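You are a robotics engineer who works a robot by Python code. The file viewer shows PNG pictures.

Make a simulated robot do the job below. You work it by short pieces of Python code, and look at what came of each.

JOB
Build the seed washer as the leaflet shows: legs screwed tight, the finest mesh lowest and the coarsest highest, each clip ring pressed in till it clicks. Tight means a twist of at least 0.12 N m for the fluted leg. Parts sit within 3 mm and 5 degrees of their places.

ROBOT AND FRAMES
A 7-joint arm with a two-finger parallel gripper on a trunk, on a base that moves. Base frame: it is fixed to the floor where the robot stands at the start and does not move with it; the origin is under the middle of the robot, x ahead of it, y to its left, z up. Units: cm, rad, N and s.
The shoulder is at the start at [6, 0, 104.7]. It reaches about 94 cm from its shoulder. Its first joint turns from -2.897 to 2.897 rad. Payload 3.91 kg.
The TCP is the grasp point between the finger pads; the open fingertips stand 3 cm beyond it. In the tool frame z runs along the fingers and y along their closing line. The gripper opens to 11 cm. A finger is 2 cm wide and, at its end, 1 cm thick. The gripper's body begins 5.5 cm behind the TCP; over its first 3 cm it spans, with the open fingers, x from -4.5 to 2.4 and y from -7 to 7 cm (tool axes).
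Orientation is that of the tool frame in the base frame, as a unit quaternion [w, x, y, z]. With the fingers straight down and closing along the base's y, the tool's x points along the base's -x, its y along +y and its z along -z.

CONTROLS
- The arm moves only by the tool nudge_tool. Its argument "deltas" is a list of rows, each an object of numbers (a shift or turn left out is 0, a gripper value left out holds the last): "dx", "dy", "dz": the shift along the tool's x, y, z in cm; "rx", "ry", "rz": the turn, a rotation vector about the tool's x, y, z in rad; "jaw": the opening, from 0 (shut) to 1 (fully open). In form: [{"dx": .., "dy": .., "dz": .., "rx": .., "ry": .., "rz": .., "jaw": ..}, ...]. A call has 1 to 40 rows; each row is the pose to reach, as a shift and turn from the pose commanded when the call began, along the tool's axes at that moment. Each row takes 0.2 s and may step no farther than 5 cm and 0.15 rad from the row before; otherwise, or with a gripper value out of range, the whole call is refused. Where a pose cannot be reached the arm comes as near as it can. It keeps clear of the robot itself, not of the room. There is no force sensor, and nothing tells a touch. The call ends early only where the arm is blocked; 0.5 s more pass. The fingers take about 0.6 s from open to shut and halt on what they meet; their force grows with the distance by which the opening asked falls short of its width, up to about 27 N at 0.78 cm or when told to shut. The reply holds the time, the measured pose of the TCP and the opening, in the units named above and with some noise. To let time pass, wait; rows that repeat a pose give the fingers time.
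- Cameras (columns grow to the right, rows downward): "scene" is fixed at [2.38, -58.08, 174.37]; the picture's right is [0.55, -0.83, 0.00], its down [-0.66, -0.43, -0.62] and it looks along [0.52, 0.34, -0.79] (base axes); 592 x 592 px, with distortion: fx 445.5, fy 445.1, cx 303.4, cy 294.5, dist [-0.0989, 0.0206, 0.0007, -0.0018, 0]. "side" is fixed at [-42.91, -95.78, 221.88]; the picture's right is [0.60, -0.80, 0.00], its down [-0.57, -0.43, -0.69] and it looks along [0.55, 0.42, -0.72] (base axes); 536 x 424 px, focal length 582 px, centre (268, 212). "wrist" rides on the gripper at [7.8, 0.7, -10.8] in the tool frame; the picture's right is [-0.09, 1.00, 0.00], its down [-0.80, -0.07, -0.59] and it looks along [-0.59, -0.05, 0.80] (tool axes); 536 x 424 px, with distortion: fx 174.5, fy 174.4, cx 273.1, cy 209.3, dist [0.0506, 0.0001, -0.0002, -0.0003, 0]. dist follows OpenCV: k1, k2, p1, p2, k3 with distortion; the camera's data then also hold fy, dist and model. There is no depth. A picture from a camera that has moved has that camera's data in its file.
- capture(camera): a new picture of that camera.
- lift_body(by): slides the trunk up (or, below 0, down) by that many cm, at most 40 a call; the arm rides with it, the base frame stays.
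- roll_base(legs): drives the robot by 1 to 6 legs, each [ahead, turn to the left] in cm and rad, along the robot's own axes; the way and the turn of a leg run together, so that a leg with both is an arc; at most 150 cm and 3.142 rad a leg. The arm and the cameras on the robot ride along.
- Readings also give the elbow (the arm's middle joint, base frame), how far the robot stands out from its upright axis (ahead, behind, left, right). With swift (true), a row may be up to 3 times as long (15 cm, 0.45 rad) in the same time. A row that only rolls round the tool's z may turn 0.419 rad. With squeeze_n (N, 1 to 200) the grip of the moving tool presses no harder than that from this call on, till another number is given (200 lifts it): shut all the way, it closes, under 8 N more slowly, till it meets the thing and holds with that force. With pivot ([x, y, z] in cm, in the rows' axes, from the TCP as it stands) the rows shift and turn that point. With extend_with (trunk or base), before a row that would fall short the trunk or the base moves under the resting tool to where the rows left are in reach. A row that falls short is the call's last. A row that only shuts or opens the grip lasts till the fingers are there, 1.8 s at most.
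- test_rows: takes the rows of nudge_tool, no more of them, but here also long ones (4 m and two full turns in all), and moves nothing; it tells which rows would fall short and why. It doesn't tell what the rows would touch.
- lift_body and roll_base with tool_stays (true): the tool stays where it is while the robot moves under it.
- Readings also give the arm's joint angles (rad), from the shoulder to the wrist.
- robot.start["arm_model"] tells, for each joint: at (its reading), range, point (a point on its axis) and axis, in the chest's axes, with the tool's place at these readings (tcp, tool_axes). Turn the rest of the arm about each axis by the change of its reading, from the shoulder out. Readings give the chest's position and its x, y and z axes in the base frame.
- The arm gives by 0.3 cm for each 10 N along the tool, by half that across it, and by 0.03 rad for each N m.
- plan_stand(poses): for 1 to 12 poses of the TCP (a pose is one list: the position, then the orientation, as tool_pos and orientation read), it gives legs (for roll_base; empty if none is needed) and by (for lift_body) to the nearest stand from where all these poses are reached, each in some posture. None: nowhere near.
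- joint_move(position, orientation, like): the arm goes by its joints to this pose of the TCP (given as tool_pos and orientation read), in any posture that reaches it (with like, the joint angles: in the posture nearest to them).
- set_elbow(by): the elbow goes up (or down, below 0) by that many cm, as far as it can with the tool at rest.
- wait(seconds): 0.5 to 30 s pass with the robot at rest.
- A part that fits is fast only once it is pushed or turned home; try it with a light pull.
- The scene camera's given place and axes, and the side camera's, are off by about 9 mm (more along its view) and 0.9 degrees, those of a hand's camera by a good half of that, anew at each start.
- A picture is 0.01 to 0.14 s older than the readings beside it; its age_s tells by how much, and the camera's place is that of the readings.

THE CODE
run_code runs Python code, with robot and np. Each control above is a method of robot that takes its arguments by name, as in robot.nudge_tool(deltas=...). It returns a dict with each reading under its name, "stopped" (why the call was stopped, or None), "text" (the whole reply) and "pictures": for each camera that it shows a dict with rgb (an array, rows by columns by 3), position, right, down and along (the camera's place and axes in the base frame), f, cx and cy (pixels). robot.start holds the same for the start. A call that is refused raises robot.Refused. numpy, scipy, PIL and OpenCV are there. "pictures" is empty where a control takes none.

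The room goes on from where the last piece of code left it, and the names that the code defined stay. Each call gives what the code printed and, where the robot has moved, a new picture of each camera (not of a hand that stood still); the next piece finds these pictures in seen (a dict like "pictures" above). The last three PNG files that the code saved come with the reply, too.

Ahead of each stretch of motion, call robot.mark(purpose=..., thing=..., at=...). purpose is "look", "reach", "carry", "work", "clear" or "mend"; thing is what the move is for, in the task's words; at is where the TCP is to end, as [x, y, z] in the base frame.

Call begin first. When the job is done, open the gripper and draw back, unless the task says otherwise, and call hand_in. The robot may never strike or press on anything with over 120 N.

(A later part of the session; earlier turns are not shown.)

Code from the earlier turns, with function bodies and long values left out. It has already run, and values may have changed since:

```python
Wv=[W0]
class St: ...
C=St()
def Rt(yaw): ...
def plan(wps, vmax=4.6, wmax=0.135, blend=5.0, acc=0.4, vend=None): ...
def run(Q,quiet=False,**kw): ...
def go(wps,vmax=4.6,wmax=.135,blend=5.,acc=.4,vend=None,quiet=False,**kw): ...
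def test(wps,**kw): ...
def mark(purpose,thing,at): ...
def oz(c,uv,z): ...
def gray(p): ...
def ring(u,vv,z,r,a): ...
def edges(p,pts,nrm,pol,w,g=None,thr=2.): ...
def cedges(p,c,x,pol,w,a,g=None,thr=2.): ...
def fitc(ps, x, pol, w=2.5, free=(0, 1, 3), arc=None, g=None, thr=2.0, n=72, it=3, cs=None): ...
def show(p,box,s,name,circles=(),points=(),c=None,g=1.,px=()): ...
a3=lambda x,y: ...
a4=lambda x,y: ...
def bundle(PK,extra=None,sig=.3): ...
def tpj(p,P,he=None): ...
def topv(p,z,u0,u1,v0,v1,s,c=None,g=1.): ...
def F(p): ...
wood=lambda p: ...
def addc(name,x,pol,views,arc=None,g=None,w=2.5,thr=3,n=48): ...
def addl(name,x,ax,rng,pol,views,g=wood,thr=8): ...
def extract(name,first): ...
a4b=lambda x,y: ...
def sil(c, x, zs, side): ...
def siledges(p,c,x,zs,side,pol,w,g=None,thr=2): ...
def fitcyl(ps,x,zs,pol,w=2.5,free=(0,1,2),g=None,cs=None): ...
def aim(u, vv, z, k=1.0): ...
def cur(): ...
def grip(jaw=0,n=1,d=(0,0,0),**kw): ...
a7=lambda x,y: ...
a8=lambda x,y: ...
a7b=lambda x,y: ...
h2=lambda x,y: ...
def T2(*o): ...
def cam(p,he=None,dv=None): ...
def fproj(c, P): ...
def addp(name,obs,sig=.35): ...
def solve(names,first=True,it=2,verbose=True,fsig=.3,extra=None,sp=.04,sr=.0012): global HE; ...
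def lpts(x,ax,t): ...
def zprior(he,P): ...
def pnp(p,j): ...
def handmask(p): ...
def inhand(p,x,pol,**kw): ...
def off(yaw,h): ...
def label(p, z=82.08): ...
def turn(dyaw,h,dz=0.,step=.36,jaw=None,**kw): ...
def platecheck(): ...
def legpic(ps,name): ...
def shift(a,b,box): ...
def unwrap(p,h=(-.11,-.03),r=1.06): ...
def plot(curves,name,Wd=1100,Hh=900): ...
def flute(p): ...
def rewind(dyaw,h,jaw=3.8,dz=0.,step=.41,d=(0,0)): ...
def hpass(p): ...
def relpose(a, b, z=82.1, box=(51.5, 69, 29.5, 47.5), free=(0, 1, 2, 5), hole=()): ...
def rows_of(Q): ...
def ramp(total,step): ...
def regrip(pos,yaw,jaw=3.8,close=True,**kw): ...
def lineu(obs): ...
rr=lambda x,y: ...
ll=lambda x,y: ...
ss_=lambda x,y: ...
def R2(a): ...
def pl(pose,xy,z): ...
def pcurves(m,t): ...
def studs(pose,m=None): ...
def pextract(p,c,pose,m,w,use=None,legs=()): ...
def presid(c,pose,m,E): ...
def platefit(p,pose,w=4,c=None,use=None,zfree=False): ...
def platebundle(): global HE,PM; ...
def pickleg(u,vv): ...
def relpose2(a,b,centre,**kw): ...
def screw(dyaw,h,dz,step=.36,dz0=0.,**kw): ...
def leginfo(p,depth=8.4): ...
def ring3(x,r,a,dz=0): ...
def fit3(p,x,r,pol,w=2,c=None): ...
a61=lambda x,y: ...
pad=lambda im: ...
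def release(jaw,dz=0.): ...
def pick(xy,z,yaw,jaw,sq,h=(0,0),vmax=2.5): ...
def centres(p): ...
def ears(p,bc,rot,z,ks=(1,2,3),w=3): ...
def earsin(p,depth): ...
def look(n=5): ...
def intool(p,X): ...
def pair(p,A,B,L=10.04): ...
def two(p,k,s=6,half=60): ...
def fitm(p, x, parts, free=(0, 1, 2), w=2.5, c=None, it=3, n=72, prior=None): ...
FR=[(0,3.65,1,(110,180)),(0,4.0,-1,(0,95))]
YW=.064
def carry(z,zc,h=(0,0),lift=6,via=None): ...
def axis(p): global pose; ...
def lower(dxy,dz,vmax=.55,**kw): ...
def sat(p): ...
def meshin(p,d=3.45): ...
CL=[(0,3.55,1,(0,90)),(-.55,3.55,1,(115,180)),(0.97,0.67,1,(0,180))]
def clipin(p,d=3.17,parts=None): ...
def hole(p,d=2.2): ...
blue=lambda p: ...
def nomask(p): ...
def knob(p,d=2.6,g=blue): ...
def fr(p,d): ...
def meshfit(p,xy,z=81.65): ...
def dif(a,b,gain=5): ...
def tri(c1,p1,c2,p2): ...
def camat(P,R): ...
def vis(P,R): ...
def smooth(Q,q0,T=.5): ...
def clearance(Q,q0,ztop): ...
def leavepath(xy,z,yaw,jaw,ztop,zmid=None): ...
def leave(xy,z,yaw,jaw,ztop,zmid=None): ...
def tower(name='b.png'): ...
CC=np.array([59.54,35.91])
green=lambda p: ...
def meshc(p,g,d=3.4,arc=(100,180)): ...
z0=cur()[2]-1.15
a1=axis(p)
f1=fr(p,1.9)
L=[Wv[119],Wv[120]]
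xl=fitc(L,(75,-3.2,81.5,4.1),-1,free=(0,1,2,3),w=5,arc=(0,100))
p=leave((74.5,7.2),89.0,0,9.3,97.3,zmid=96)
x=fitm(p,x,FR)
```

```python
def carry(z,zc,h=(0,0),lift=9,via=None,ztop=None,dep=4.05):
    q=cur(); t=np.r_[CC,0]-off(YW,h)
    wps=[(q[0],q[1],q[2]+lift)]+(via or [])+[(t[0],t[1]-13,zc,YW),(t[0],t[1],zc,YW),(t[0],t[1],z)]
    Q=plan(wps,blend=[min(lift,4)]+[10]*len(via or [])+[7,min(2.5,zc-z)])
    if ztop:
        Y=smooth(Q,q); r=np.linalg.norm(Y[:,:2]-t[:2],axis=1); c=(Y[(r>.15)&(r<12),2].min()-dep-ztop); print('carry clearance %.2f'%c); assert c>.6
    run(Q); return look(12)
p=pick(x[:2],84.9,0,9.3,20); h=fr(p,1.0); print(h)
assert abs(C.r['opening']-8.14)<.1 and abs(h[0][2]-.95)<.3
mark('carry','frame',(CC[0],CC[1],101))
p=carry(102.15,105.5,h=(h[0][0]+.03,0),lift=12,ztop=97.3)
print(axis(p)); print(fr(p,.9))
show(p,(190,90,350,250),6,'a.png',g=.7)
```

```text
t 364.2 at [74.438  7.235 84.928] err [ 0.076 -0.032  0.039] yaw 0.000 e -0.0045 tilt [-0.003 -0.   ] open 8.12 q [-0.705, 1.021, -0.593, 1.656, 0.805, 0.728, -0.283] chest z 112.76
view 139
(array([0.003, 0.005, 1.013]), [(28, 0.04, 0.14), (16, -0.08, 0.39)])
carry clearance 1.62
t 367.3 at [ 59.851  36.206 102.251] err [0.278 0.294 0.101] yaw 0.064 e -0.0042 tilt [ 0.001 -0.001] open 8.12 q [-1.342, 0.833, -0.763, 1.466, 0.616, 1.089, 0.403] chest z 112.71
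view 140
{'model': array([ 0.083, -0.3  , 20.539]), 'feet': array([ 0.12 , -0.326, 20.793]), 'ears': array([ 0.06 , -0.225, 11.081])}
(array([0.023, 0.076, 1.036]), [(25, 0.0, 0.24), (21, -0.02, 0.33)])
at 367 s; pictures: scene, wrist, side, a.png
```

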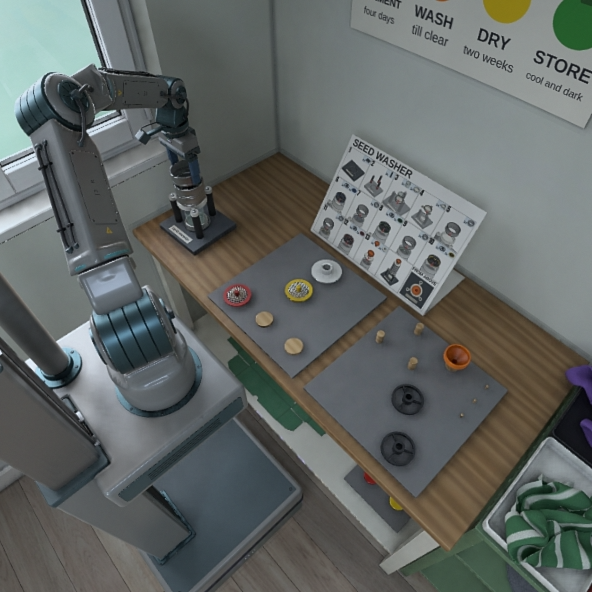

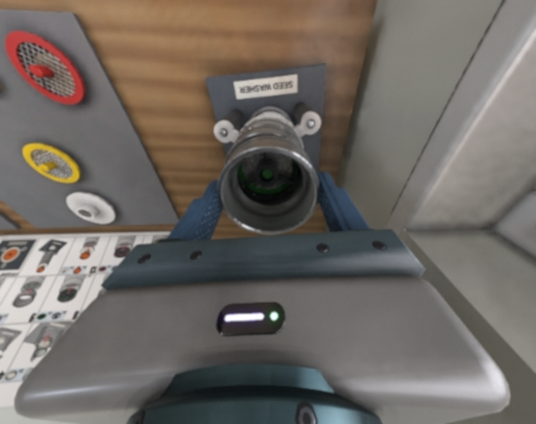

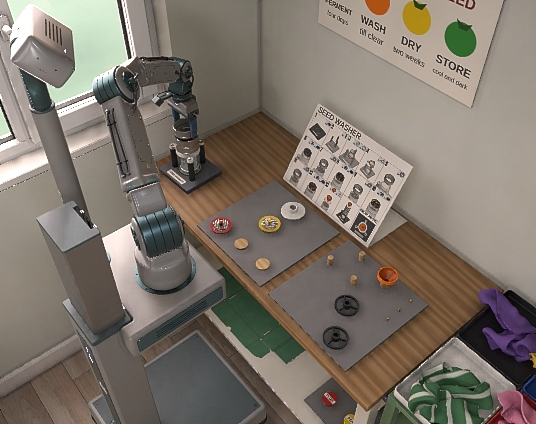

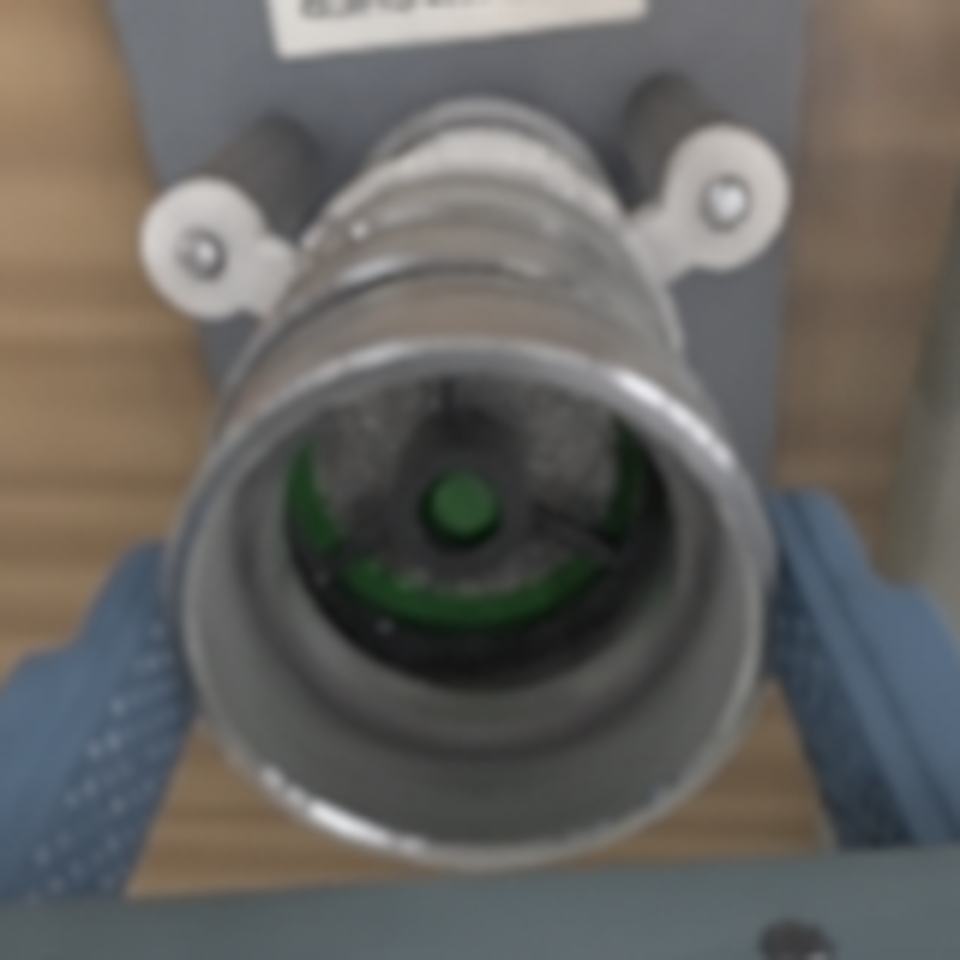

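```python
p=lower((0.02,-0.15),0.5); a=axis(p); e=a['ears']; print(a)
if abs(e[1]-0.07)<.17 and abs(e[0]-.03)<.17:
    p=lower((.5*(e[0]-.03),.5*(e[1]-.07)),e[2]-9.92+.3,vmax=.35); print(axis(p)); print(fr(p,1.0))
show(p,(190,90,350,250),6,'a.png',g=.7)
```

```text
t 368.4 at [ 59.831  35.942 101.813] err [0.269 0.181 0.163] yaw 0.064 e -0.0030 tilt [0.002 0.001] open 8.12 q [-1.34, 0.833, -0.759, 1.484, 0.618, 1.073, 0.396] chest z 112.71
view 141
{'model': array([-0.   ,  0.006, 20.095]), 'feet': array([ 0.028, -0.016, 20.261]), 'ears': array([-0.016,  0.063, 10.477])}
t 369.6 at [ 59.885  35.908 101.267] err [0.299 0.149 0.474] yaw 0.064 e -0.0019 tilt [-0.     0.002] open 8.12 q [-1.333, 0.841, -0.75, 1.482, 0.623, 1.068, 0.393] chest z 112.72
view 142
{'model': array([-0.019, -0.004, 19.552]), 'feet': array([-0.002,  0.009, 19.813]), 'ears': array([-0.02 ,  0.088, 10.03 ])}
(array([0.01 , 0.079, 1.064]), [(25, 0.01, 0.23), (18, 0.01, 0.25)])
at 370 s; pictures: scene, wrist, side, a.png
```

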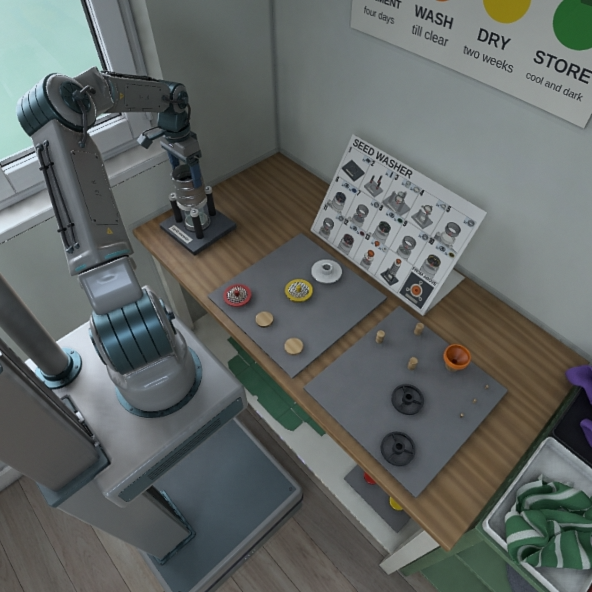

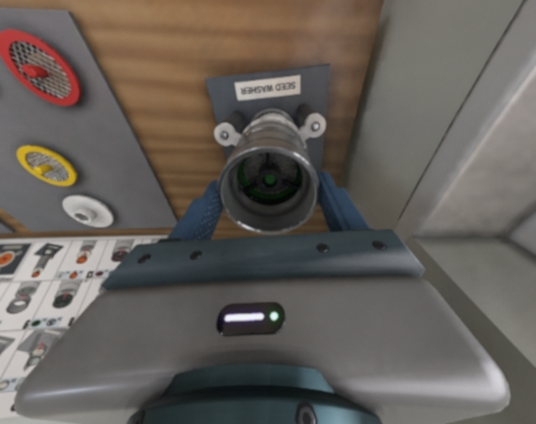

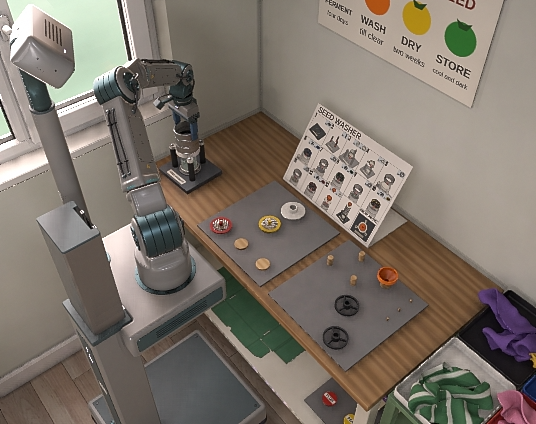

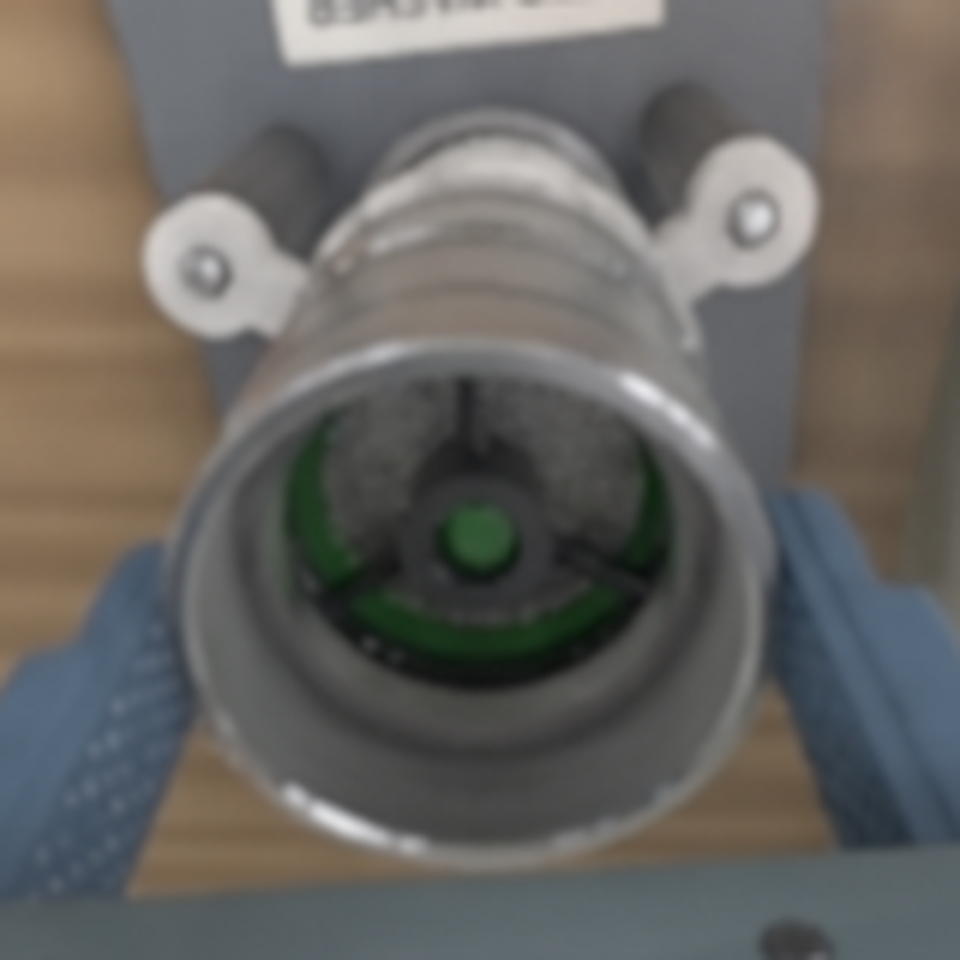

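```python
mark('clear','frame',(CC[0],CC[1],110))
release(9.5,0.3); p=look(6); print(axis(p),fr(p,1.0))
mark('reach','yellow mesh',(64.65,-2.8,85.0))
p=leave((64.5,-2.85),88.2,0,3.0,100.1,zmid=95)
x=meshfit(p,(64.65,-2.8))
show(p,(205,100,335,220),8,'a.png',g=.8,circles=[x,(*x[:3],3.6),(x[0],x[1],x[2]+1.35,.55)])
```

```text
view 143
{'model': array([-0.009, -0.024, 19.523]), 'feet': array([ 0.005, -0.026, 19.804]), 'ears': array([-0.011,  0.055,  9.998])} (array([0.009, 0.032, 1.046]), [(28, 0.03, 0.2), (20, -0.0, 0.17)])
tip clearance 2.87
t 373.8 at [64.734 -2.919 88.29 ] err [ 0.234 -0.069  0.09 ] yaw 0.000 e 0.0006 tilt [-0.001  0.002] open 2.99 q [-0.613, 0.766, -0.578, 2.108, 0.869, 0.524, -0.616] chest z 112.61
view 144
inner [64.695 -3.182 81.671  2.69 ] (57, 0.09) [ 0.031 -0.273  6.618] outer [64.659 -3.18  81.766  3.6  ] (55, 0.13)
at 374 s; pictures: scene, wrist, side, a.png
```

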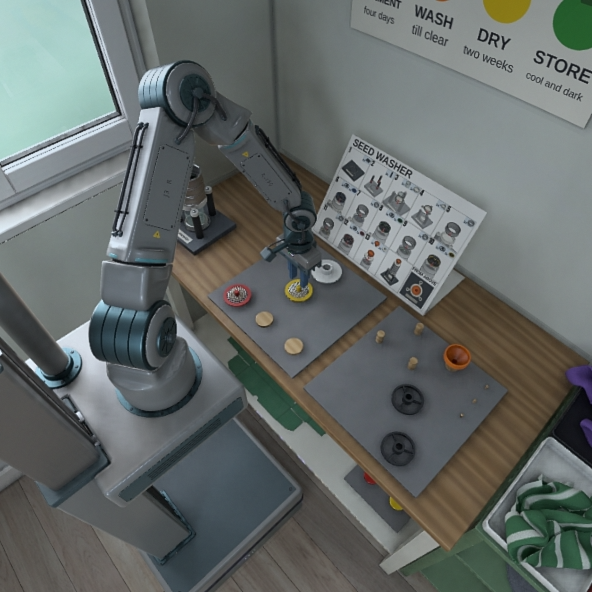

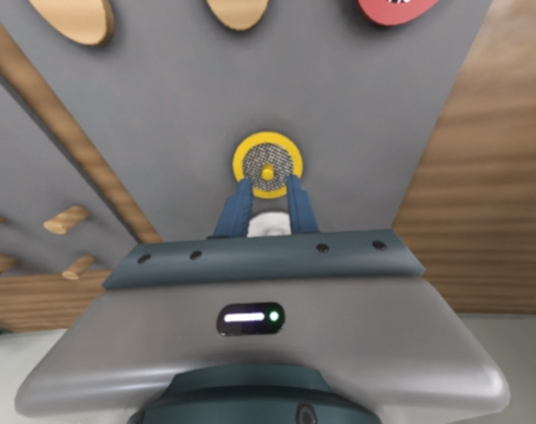

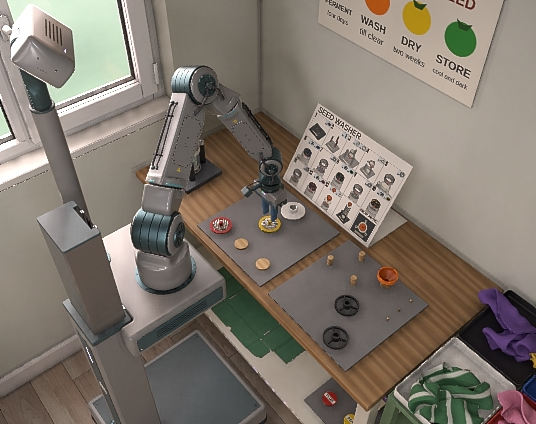

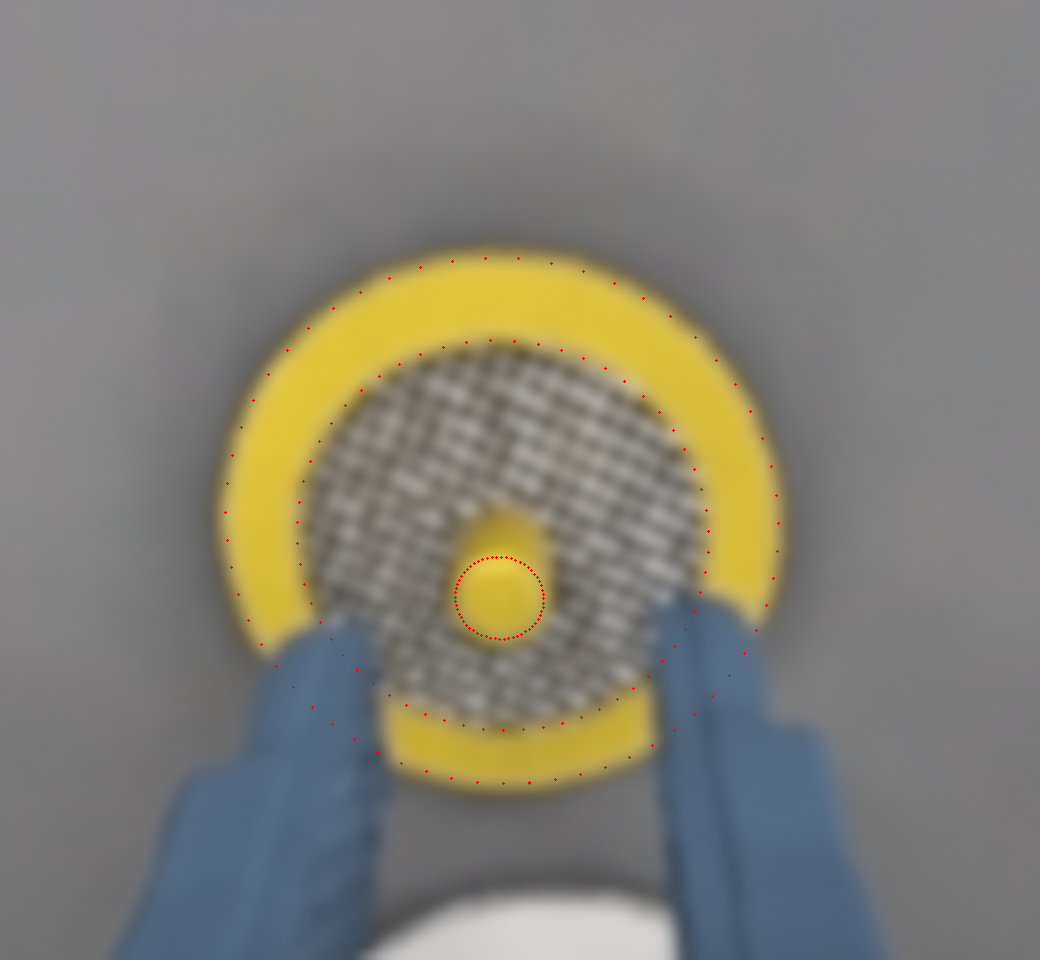

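```python
p=pick((x[0],x[1]-.06),85.07,0,3.0,200); h=meshin(p); print(h)
assert abs(C.r['opening']-1.05)<.1 and abs(h[0][2]-3.4)<.3
mark('carry','yellow mesh',(CC[0],CC[1],101.5))
p=carry(104.55,108,h=(h[0][0],0),lift=12,ztop=100.1,dep=3.85)
print(axis(p)); print(meshin(p))
show(p,(190,90,350,250),6,'a.png',g=.8)
```

```text
t 375.3 at [64.771 -3.188 85.12 ] err [ 0.309 -0.014  0.14 ] yaw 0.000 e -0.0002 tilt [-0.001  0.   ] open 1.04 q [-0.543, 0.826, -0.497, 2.096, 0.929, 0.457, -0.677] chest z 112.61
view 145
(array([ 0.029, -0.017,  3.444,  2.69 ]), (49, 0.12))
carry clearance 1.45
t 378.6 at [ 59.977  35.932 104.715] err [0.408 0.02  0.165] yaw 0.064 e -0.0054 tilt [-0.001 -0.003] open 1.04 q [-1.347, 0.799, -0.778, 1.456, 0.59, 1.131, 0.419] chest z 112.62
view 146
{'model': array([-0.041,  0.045, 23.018]), 'feet': array([-0.003,  0.028, 23.115]), 'ears': array([-0.047,  0.09 , 13.406])}
(array([ 0.038, -0.012,  3.407,  2.69 ]), (49, 0.08))
at 379 s; pictures: scene, wrist, side, a.png
```

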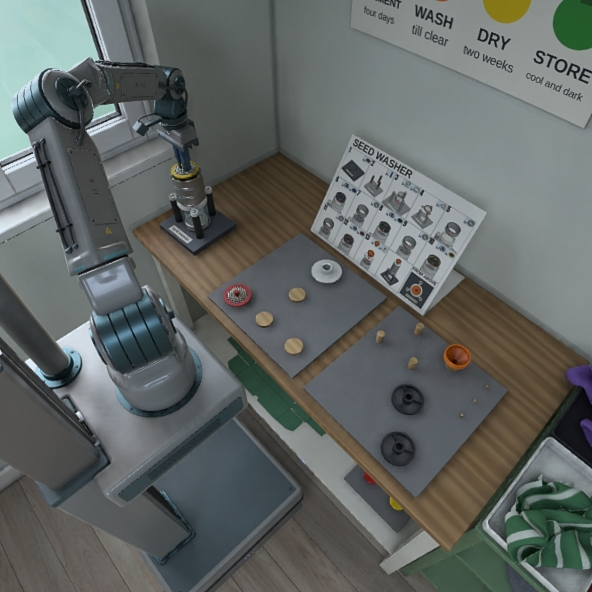

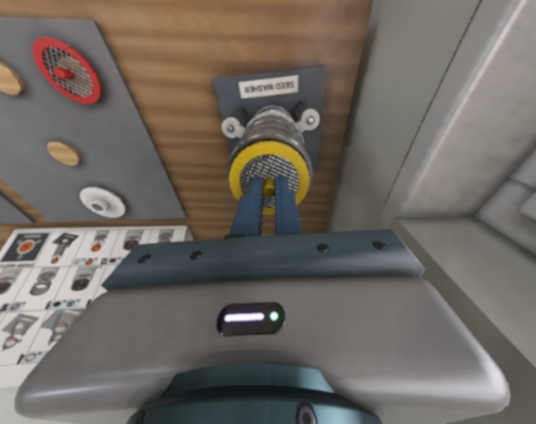

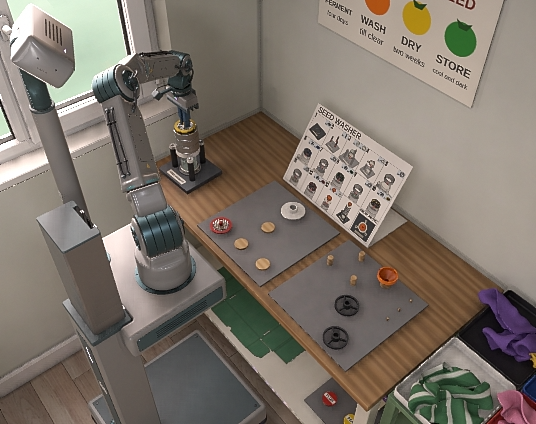

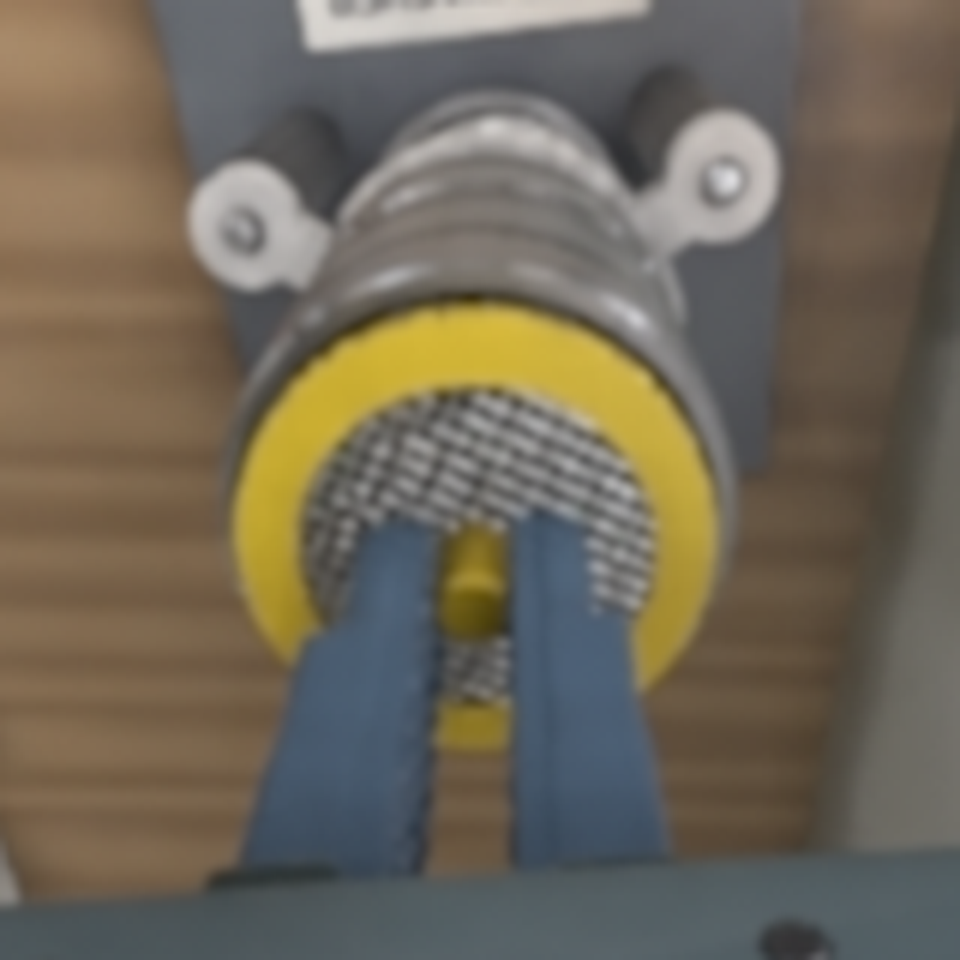

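```python
yellow=lambda p:.5*(F(p)[...,0]+F(p)[...,1])-F(p)[...,2]
p=lower((-0.06,0.03),1.3); a=axis(p); m=meshin(p); print(a,m)
e=a['ears']
if abs(m[0][2]-3.42)<.08 and e[2]<12.3 and np.hypot(e[0]-m[0][0],e[1]-m[0][1])<.22:
    p=lower((0.5*(e[0]-m[0][0]),0.5*(e[1]-.03-m[0][1])),e[2]-10.27+.12); print(axis(p),meshc(p,yellow),fr(p,1.2))
show(p,(190,90,350,250),6,'a.png',g=.8)
```

```text
t 379.8 at [ 59.858  36.032 103.277] err [0.231 0.086 0.027] yaw 0.064 e -0.0053 tilt [-0.002 -0.004] open 1.04 q [-1.34, 0.817, -0.764, 1.461, 0.599, 1.108, 0.412] chest z 112.61
view 147
{'model': array([ 0.006, -0.031, 21.581]), 'feet': array([ 0.04 , -0.026, 21.821]), 'ears': array([ 0.014,  0.028, 12.049])} (array([ 0.031, -0.012,  3.422,  2.69 ]), (48, 0.11))
t 381.1 at [ 59.85   36.137 101.496] err [0.215 0.186 0.145] yaw 0.064 e -0.0038 tilt [-0.001 -0.003] open 1.04 q [-1.34, 0.845, -0.763, 1.475, 0.627, 1.079, 0.394] chest z 112.62
view 148
{'model': array([ 0.043, -0.101, 19.791]), 'feet': array([ 0.053, -0.107, 20.069]), 'ears': array([ 0.039, -0.045, 10.256])} (array([ 0.072, -0.004,  3.361,  2.69 ]), (32, 0.15)) (array([ 0.195, -0.085,  1.081]), [(23, -0.0, 0.33), (19, 0.01, 0.05)])
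at 381 s; pictures: scene, wrist, side, a.png
```

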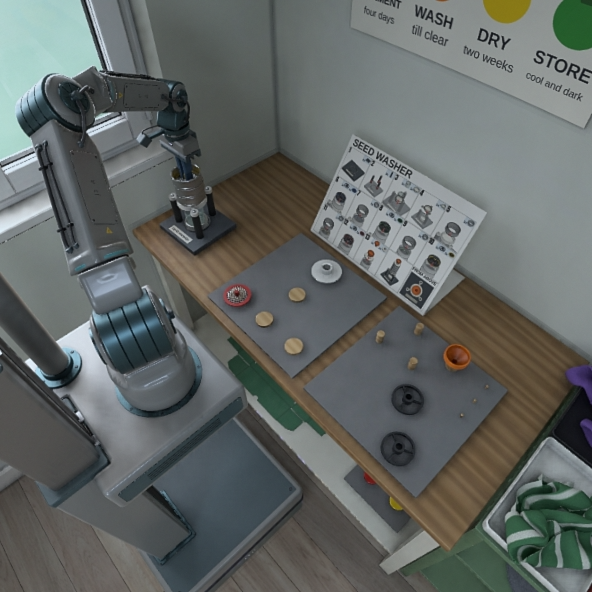

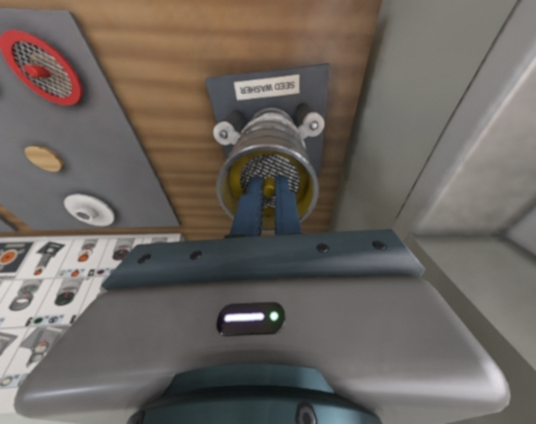

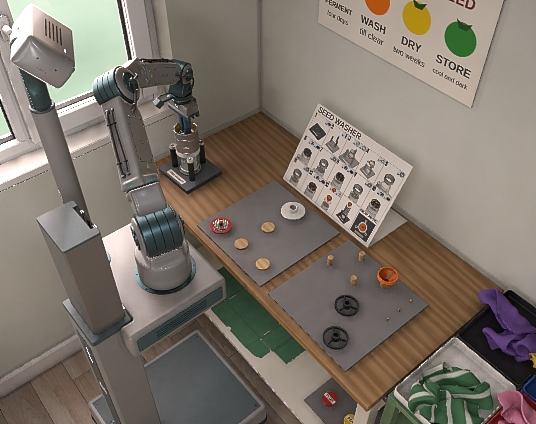

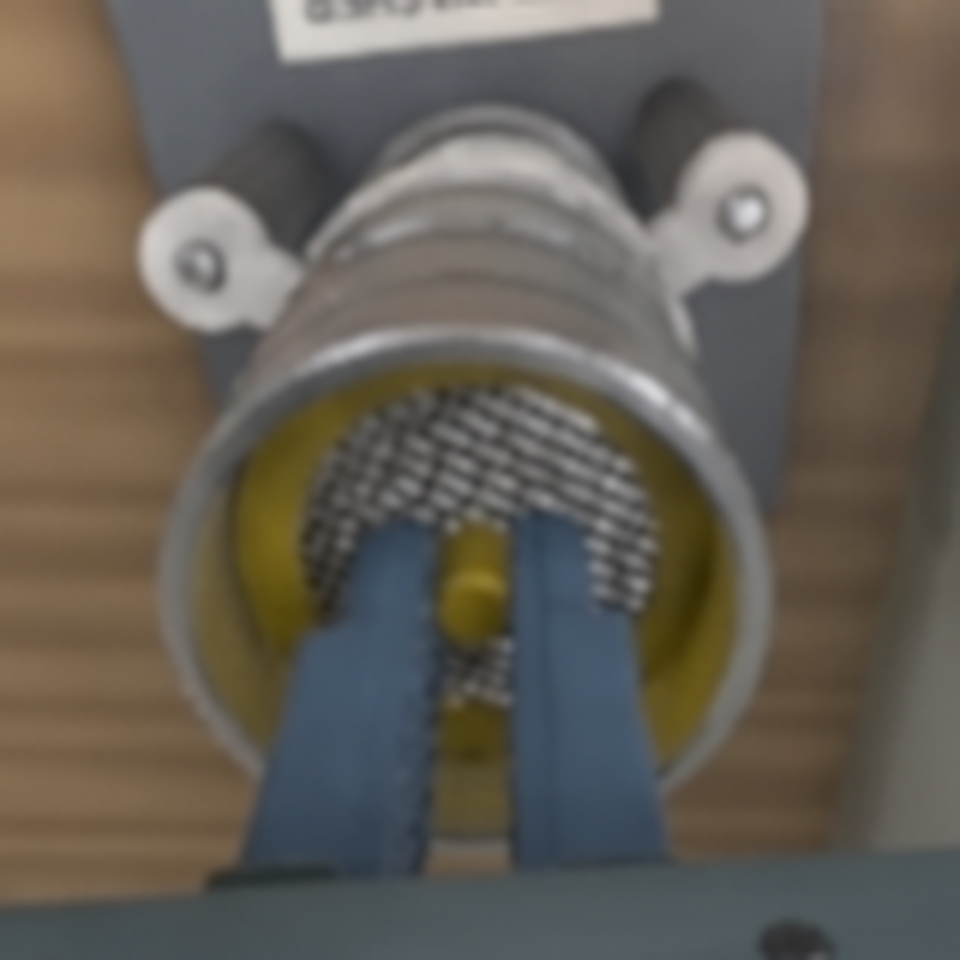

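```python
x3=fitm(Wv[130],(61.3,-42,81.5),CL,w=5,free=(0,1)); x3=fitm(Wv[130],x3,CL,free=(0,1)); print(x3,fitm.q)
mark('clear','yellow mesh',(CC[0],CC[1],110))
release(2.6,0.05); p=look(10); print(axis(p),fr(p,1.2)); print('free',meshc(p,yellow),knob(p,2.0,yellow))
mark('reach','clip ring',(x3[0],x3[1],84.55))
p=leave((x3[0]-.15,x3[1]),87.6,0,4.2,100.1)
x=fitm(p,x3,CL,w=4); x=fitm(p,x,CL); print(x,fitm.q,intool(p,x))
show(p,(205,100,335,220),8,'a.png',g=.6,circles=[(*x,3.55),(x[0],x[1],x[2]+.97,1.15)])
```

```text
[ 61.687 -41.855  81.5  ] [(36, -0.06, 0.09), (26, -0.51, 0.51), (72, 0.2, 0.22)]
view 149
{'model': array([ 0.048, -0.109, 19.762]), 'feet': array([ 0.061, -0.119, 20.017]), 'ears': array([ 0.031, -0.05 , 10.23 ])} (array([ 0.202, -0.088,  1.014]), [(24, 0.01, 0.34), (10, 0.12, 0.16)])
free (array([ 0.065, -0.021,  3.372,  2.69 ]), (32, 0.19)) (array([ 0.052, -0.031,  1.989,  0.55 ]), (36, 0.03))
tip clearance 2.38
t 386.8 at [ 61.597 -41.568  87.432] err [ 0.06   0.286 -0.168] yaw 0.000 e 0.0020 tilt [ 0.    -0.001] open 4.15 q [0.248, 0.92, -0.621, 1.812, 0.819, 0.688, -1.34] chest z 112.64
view 150
[ 61.617 -41.822  81.516] [(20, -0.01, 0.08), (26, -0.05, 0.08), (72, 0.08, 0.13)] [-0.019 -0.249  5.917]
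at 387 s; pictures: scene, wrist, side, a.png
```

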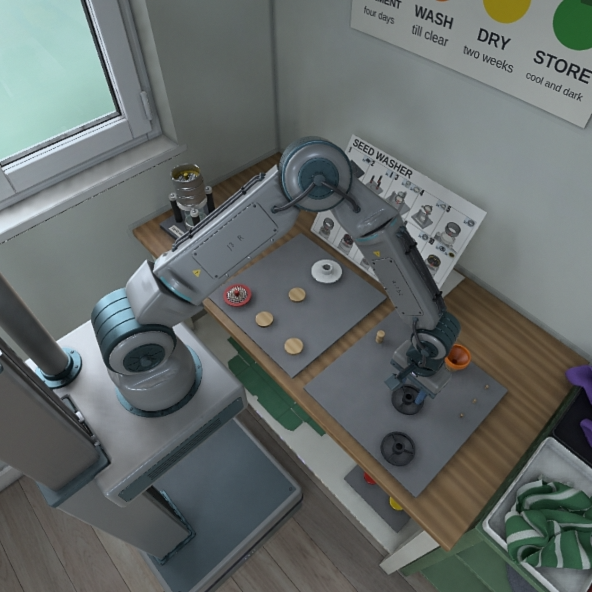

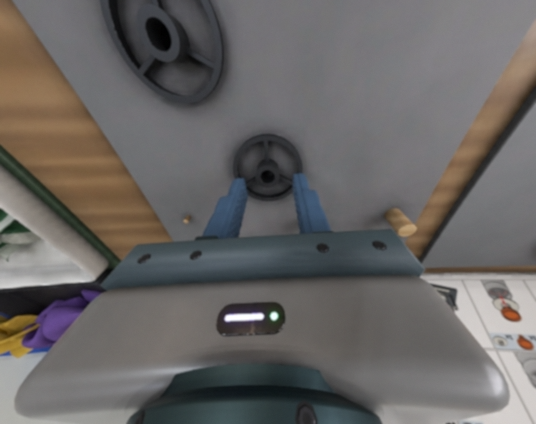

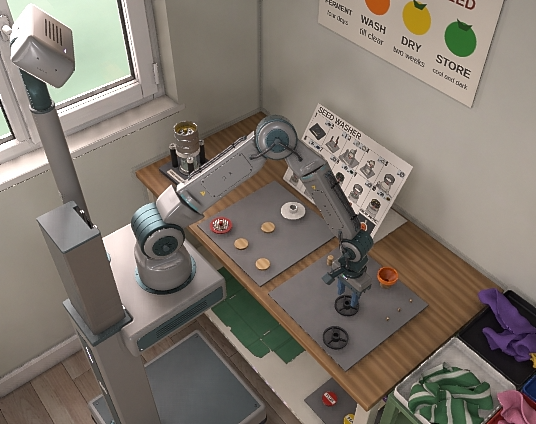

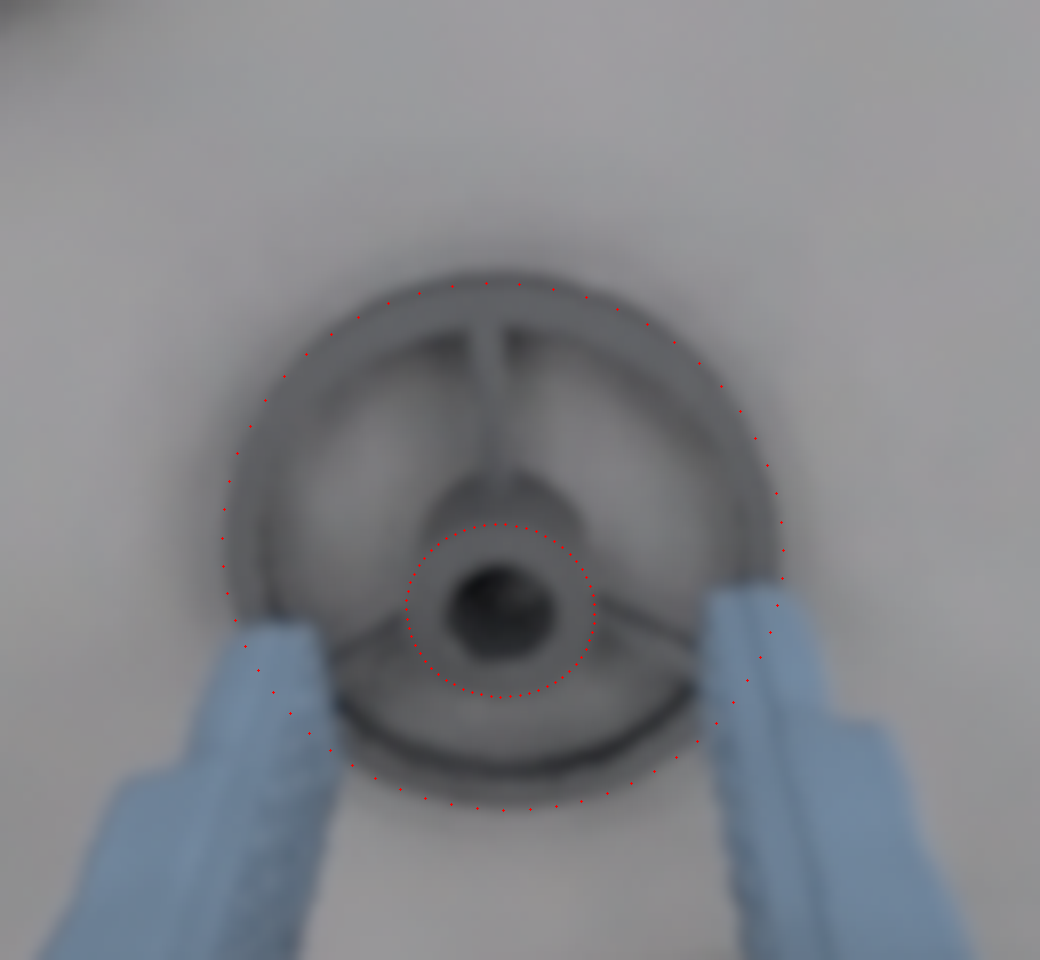

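```python
p=pick((x[0]-.04,x[1]+.1),84.53,0,4.2,200); h=clipin(p); print(h,hole(p))
assert abs(C.r['opening']-2.3)<.12 and abs(h[0][2]-3.2)<.3
mark('carry','clip ring',(CC[0],CC[1],102.2))
p=carry(104.45,107.8,h=(h[0][0],0),lift=10,ztop=100.1,dep=3.95)
print(axis(p)); print(hole(p))
show(p,(190,90,350,250),6,'a.png',g=.7)
```

```text
t 388.4 at [ 61.573 -41.88   84.672] err [ 0.055  0.129 -0.025] yaw 0.000 e 0.0012 tilt [0.    0.001] open 2.17 q [0.283, 0.97, -0.578, 1.794, 0.846, 0.646, -1.363] chest z 112.63
view 151
(array([-0.06 ,  0.001,  3.14 ]), [(13, 0.1, 0.1), (26, -0.04, 0.1), (72, -0.01, 0.11)]) (array([-0.091, -0.005,  2.2  ,  0.69 ]), (72, 0.14))
Traceback (most recent call last):
  File "code171", line 2, in <module>
    assert abs(C.r['opening']-2.3)<.12 and abs(h[0][2]-3.2)<.3
           ^^^^^^^^^^^^^^^^^^^^^^^^^^^^^^^^^^^^^^^^^^^^^^^^^^^
AssertionError
at 388 s; pictures: scene, wrist, side
```

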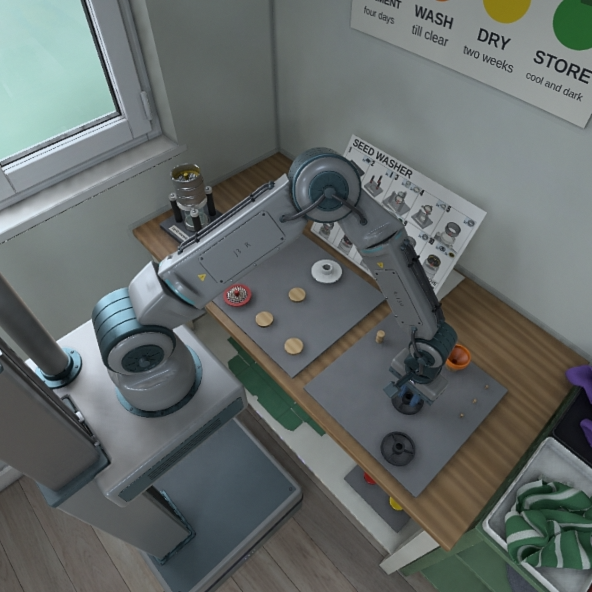

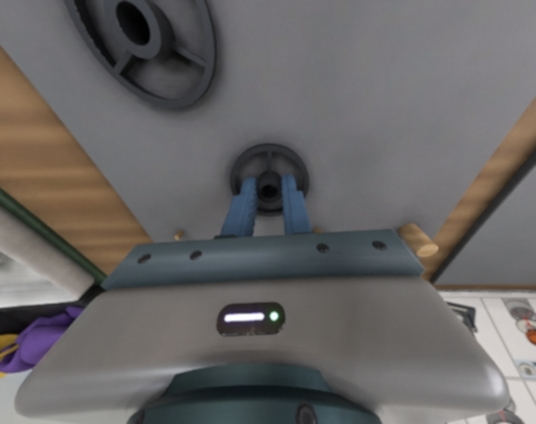

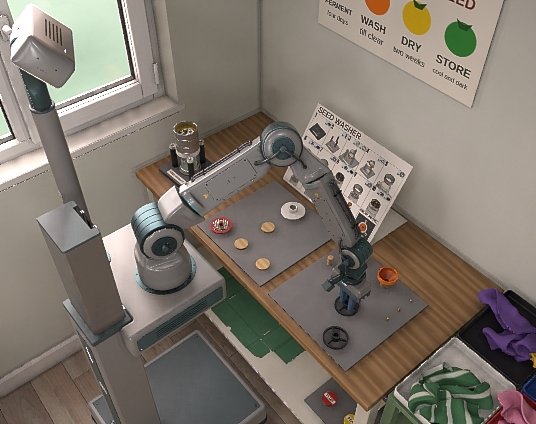

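```python
mark('carry','clip ring',(CC[0],CC[1],102.2))
p=carry(104.45,107.8,h=(h[0][0],0),lift=10,ztop=100.1,dep=3.95)
print(axis(p)); print(hole(p))
show(p,(190,90,350,250),6,'a.png',g=.7)
```

```text
carry clearance 1.24
t 393.3 at [ 59.821  35.703 104.518] err [ 0.341 -0.203  0.068] yaw 0.064 e -0.0003 tilt [ 0.002 -0.002] open 2.13 q [-1.346, 0.798, -0.775, 1.461, 0.588, 1.124, 0.412] chest z 112.65
view 152
{'model': array([ 0.026,  0.125, 22.81 ]), 'feet': array([ 0.045,  0.104, 23.037]), 'ears': array([ 0.007,  0.185, 13.312])}
(array([-0.065,  0.019,  2.2  ,  0.69 ]), (55, 0.27))
at 393 s; pictures: scene, wrist, side, a.png
```

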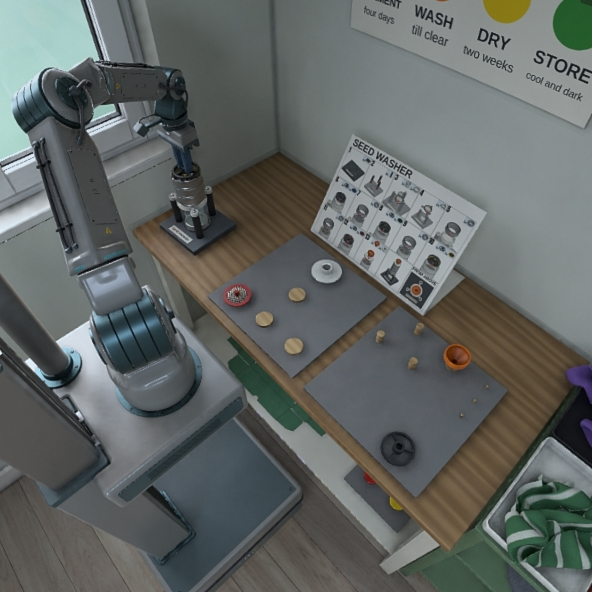

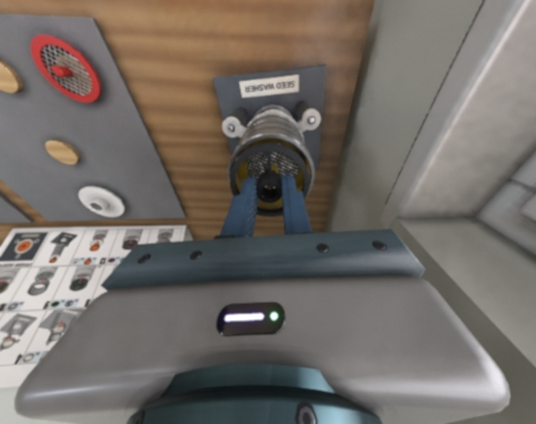

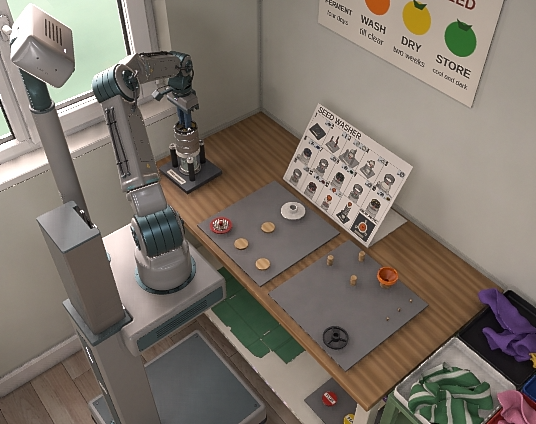

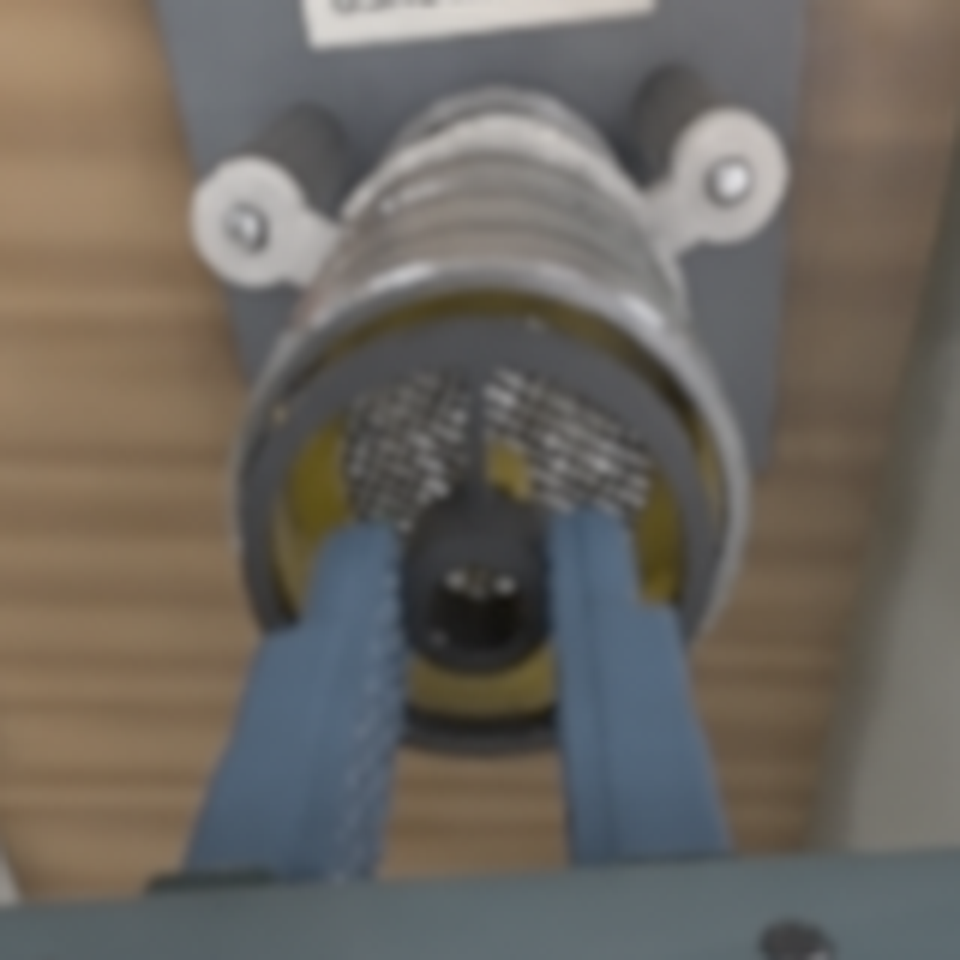

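```python
p=lower((0.05,0.07),1.15); a=axis(p); print(a,hole(p),fr(p,3.1))
show(p,(190,90,350,250),6,'a.png',g=.7)
```

```text
t 394.5 at [ 59.756  35.966 103.419] err [ 0.33  -0.007  0.119] yaw 0.064 e 0.0012 tilt [ 0.001 -0.003] open 2.13 q [-1.344, 0.812, -0.763, 1.47, 0.595, 1.101, 0.412] chest z 112.64
view 153
{'model': array([-0.168, -0.067, 21.714]), 'feet': array([-0.155, -0.064, 21.911]), 'ears': array([-0.179,  0.004, 12.108])} (array([-0.092,  0.009,  2.2  ,  0.69 ]), (71, 0.35)) (array([-0.006, -0.024,  2.862]), [(25, 0.02, 0.08), (20, 0.02, 0.32)])
at 395 s; pictures: scene, wrist, side, a.png
```

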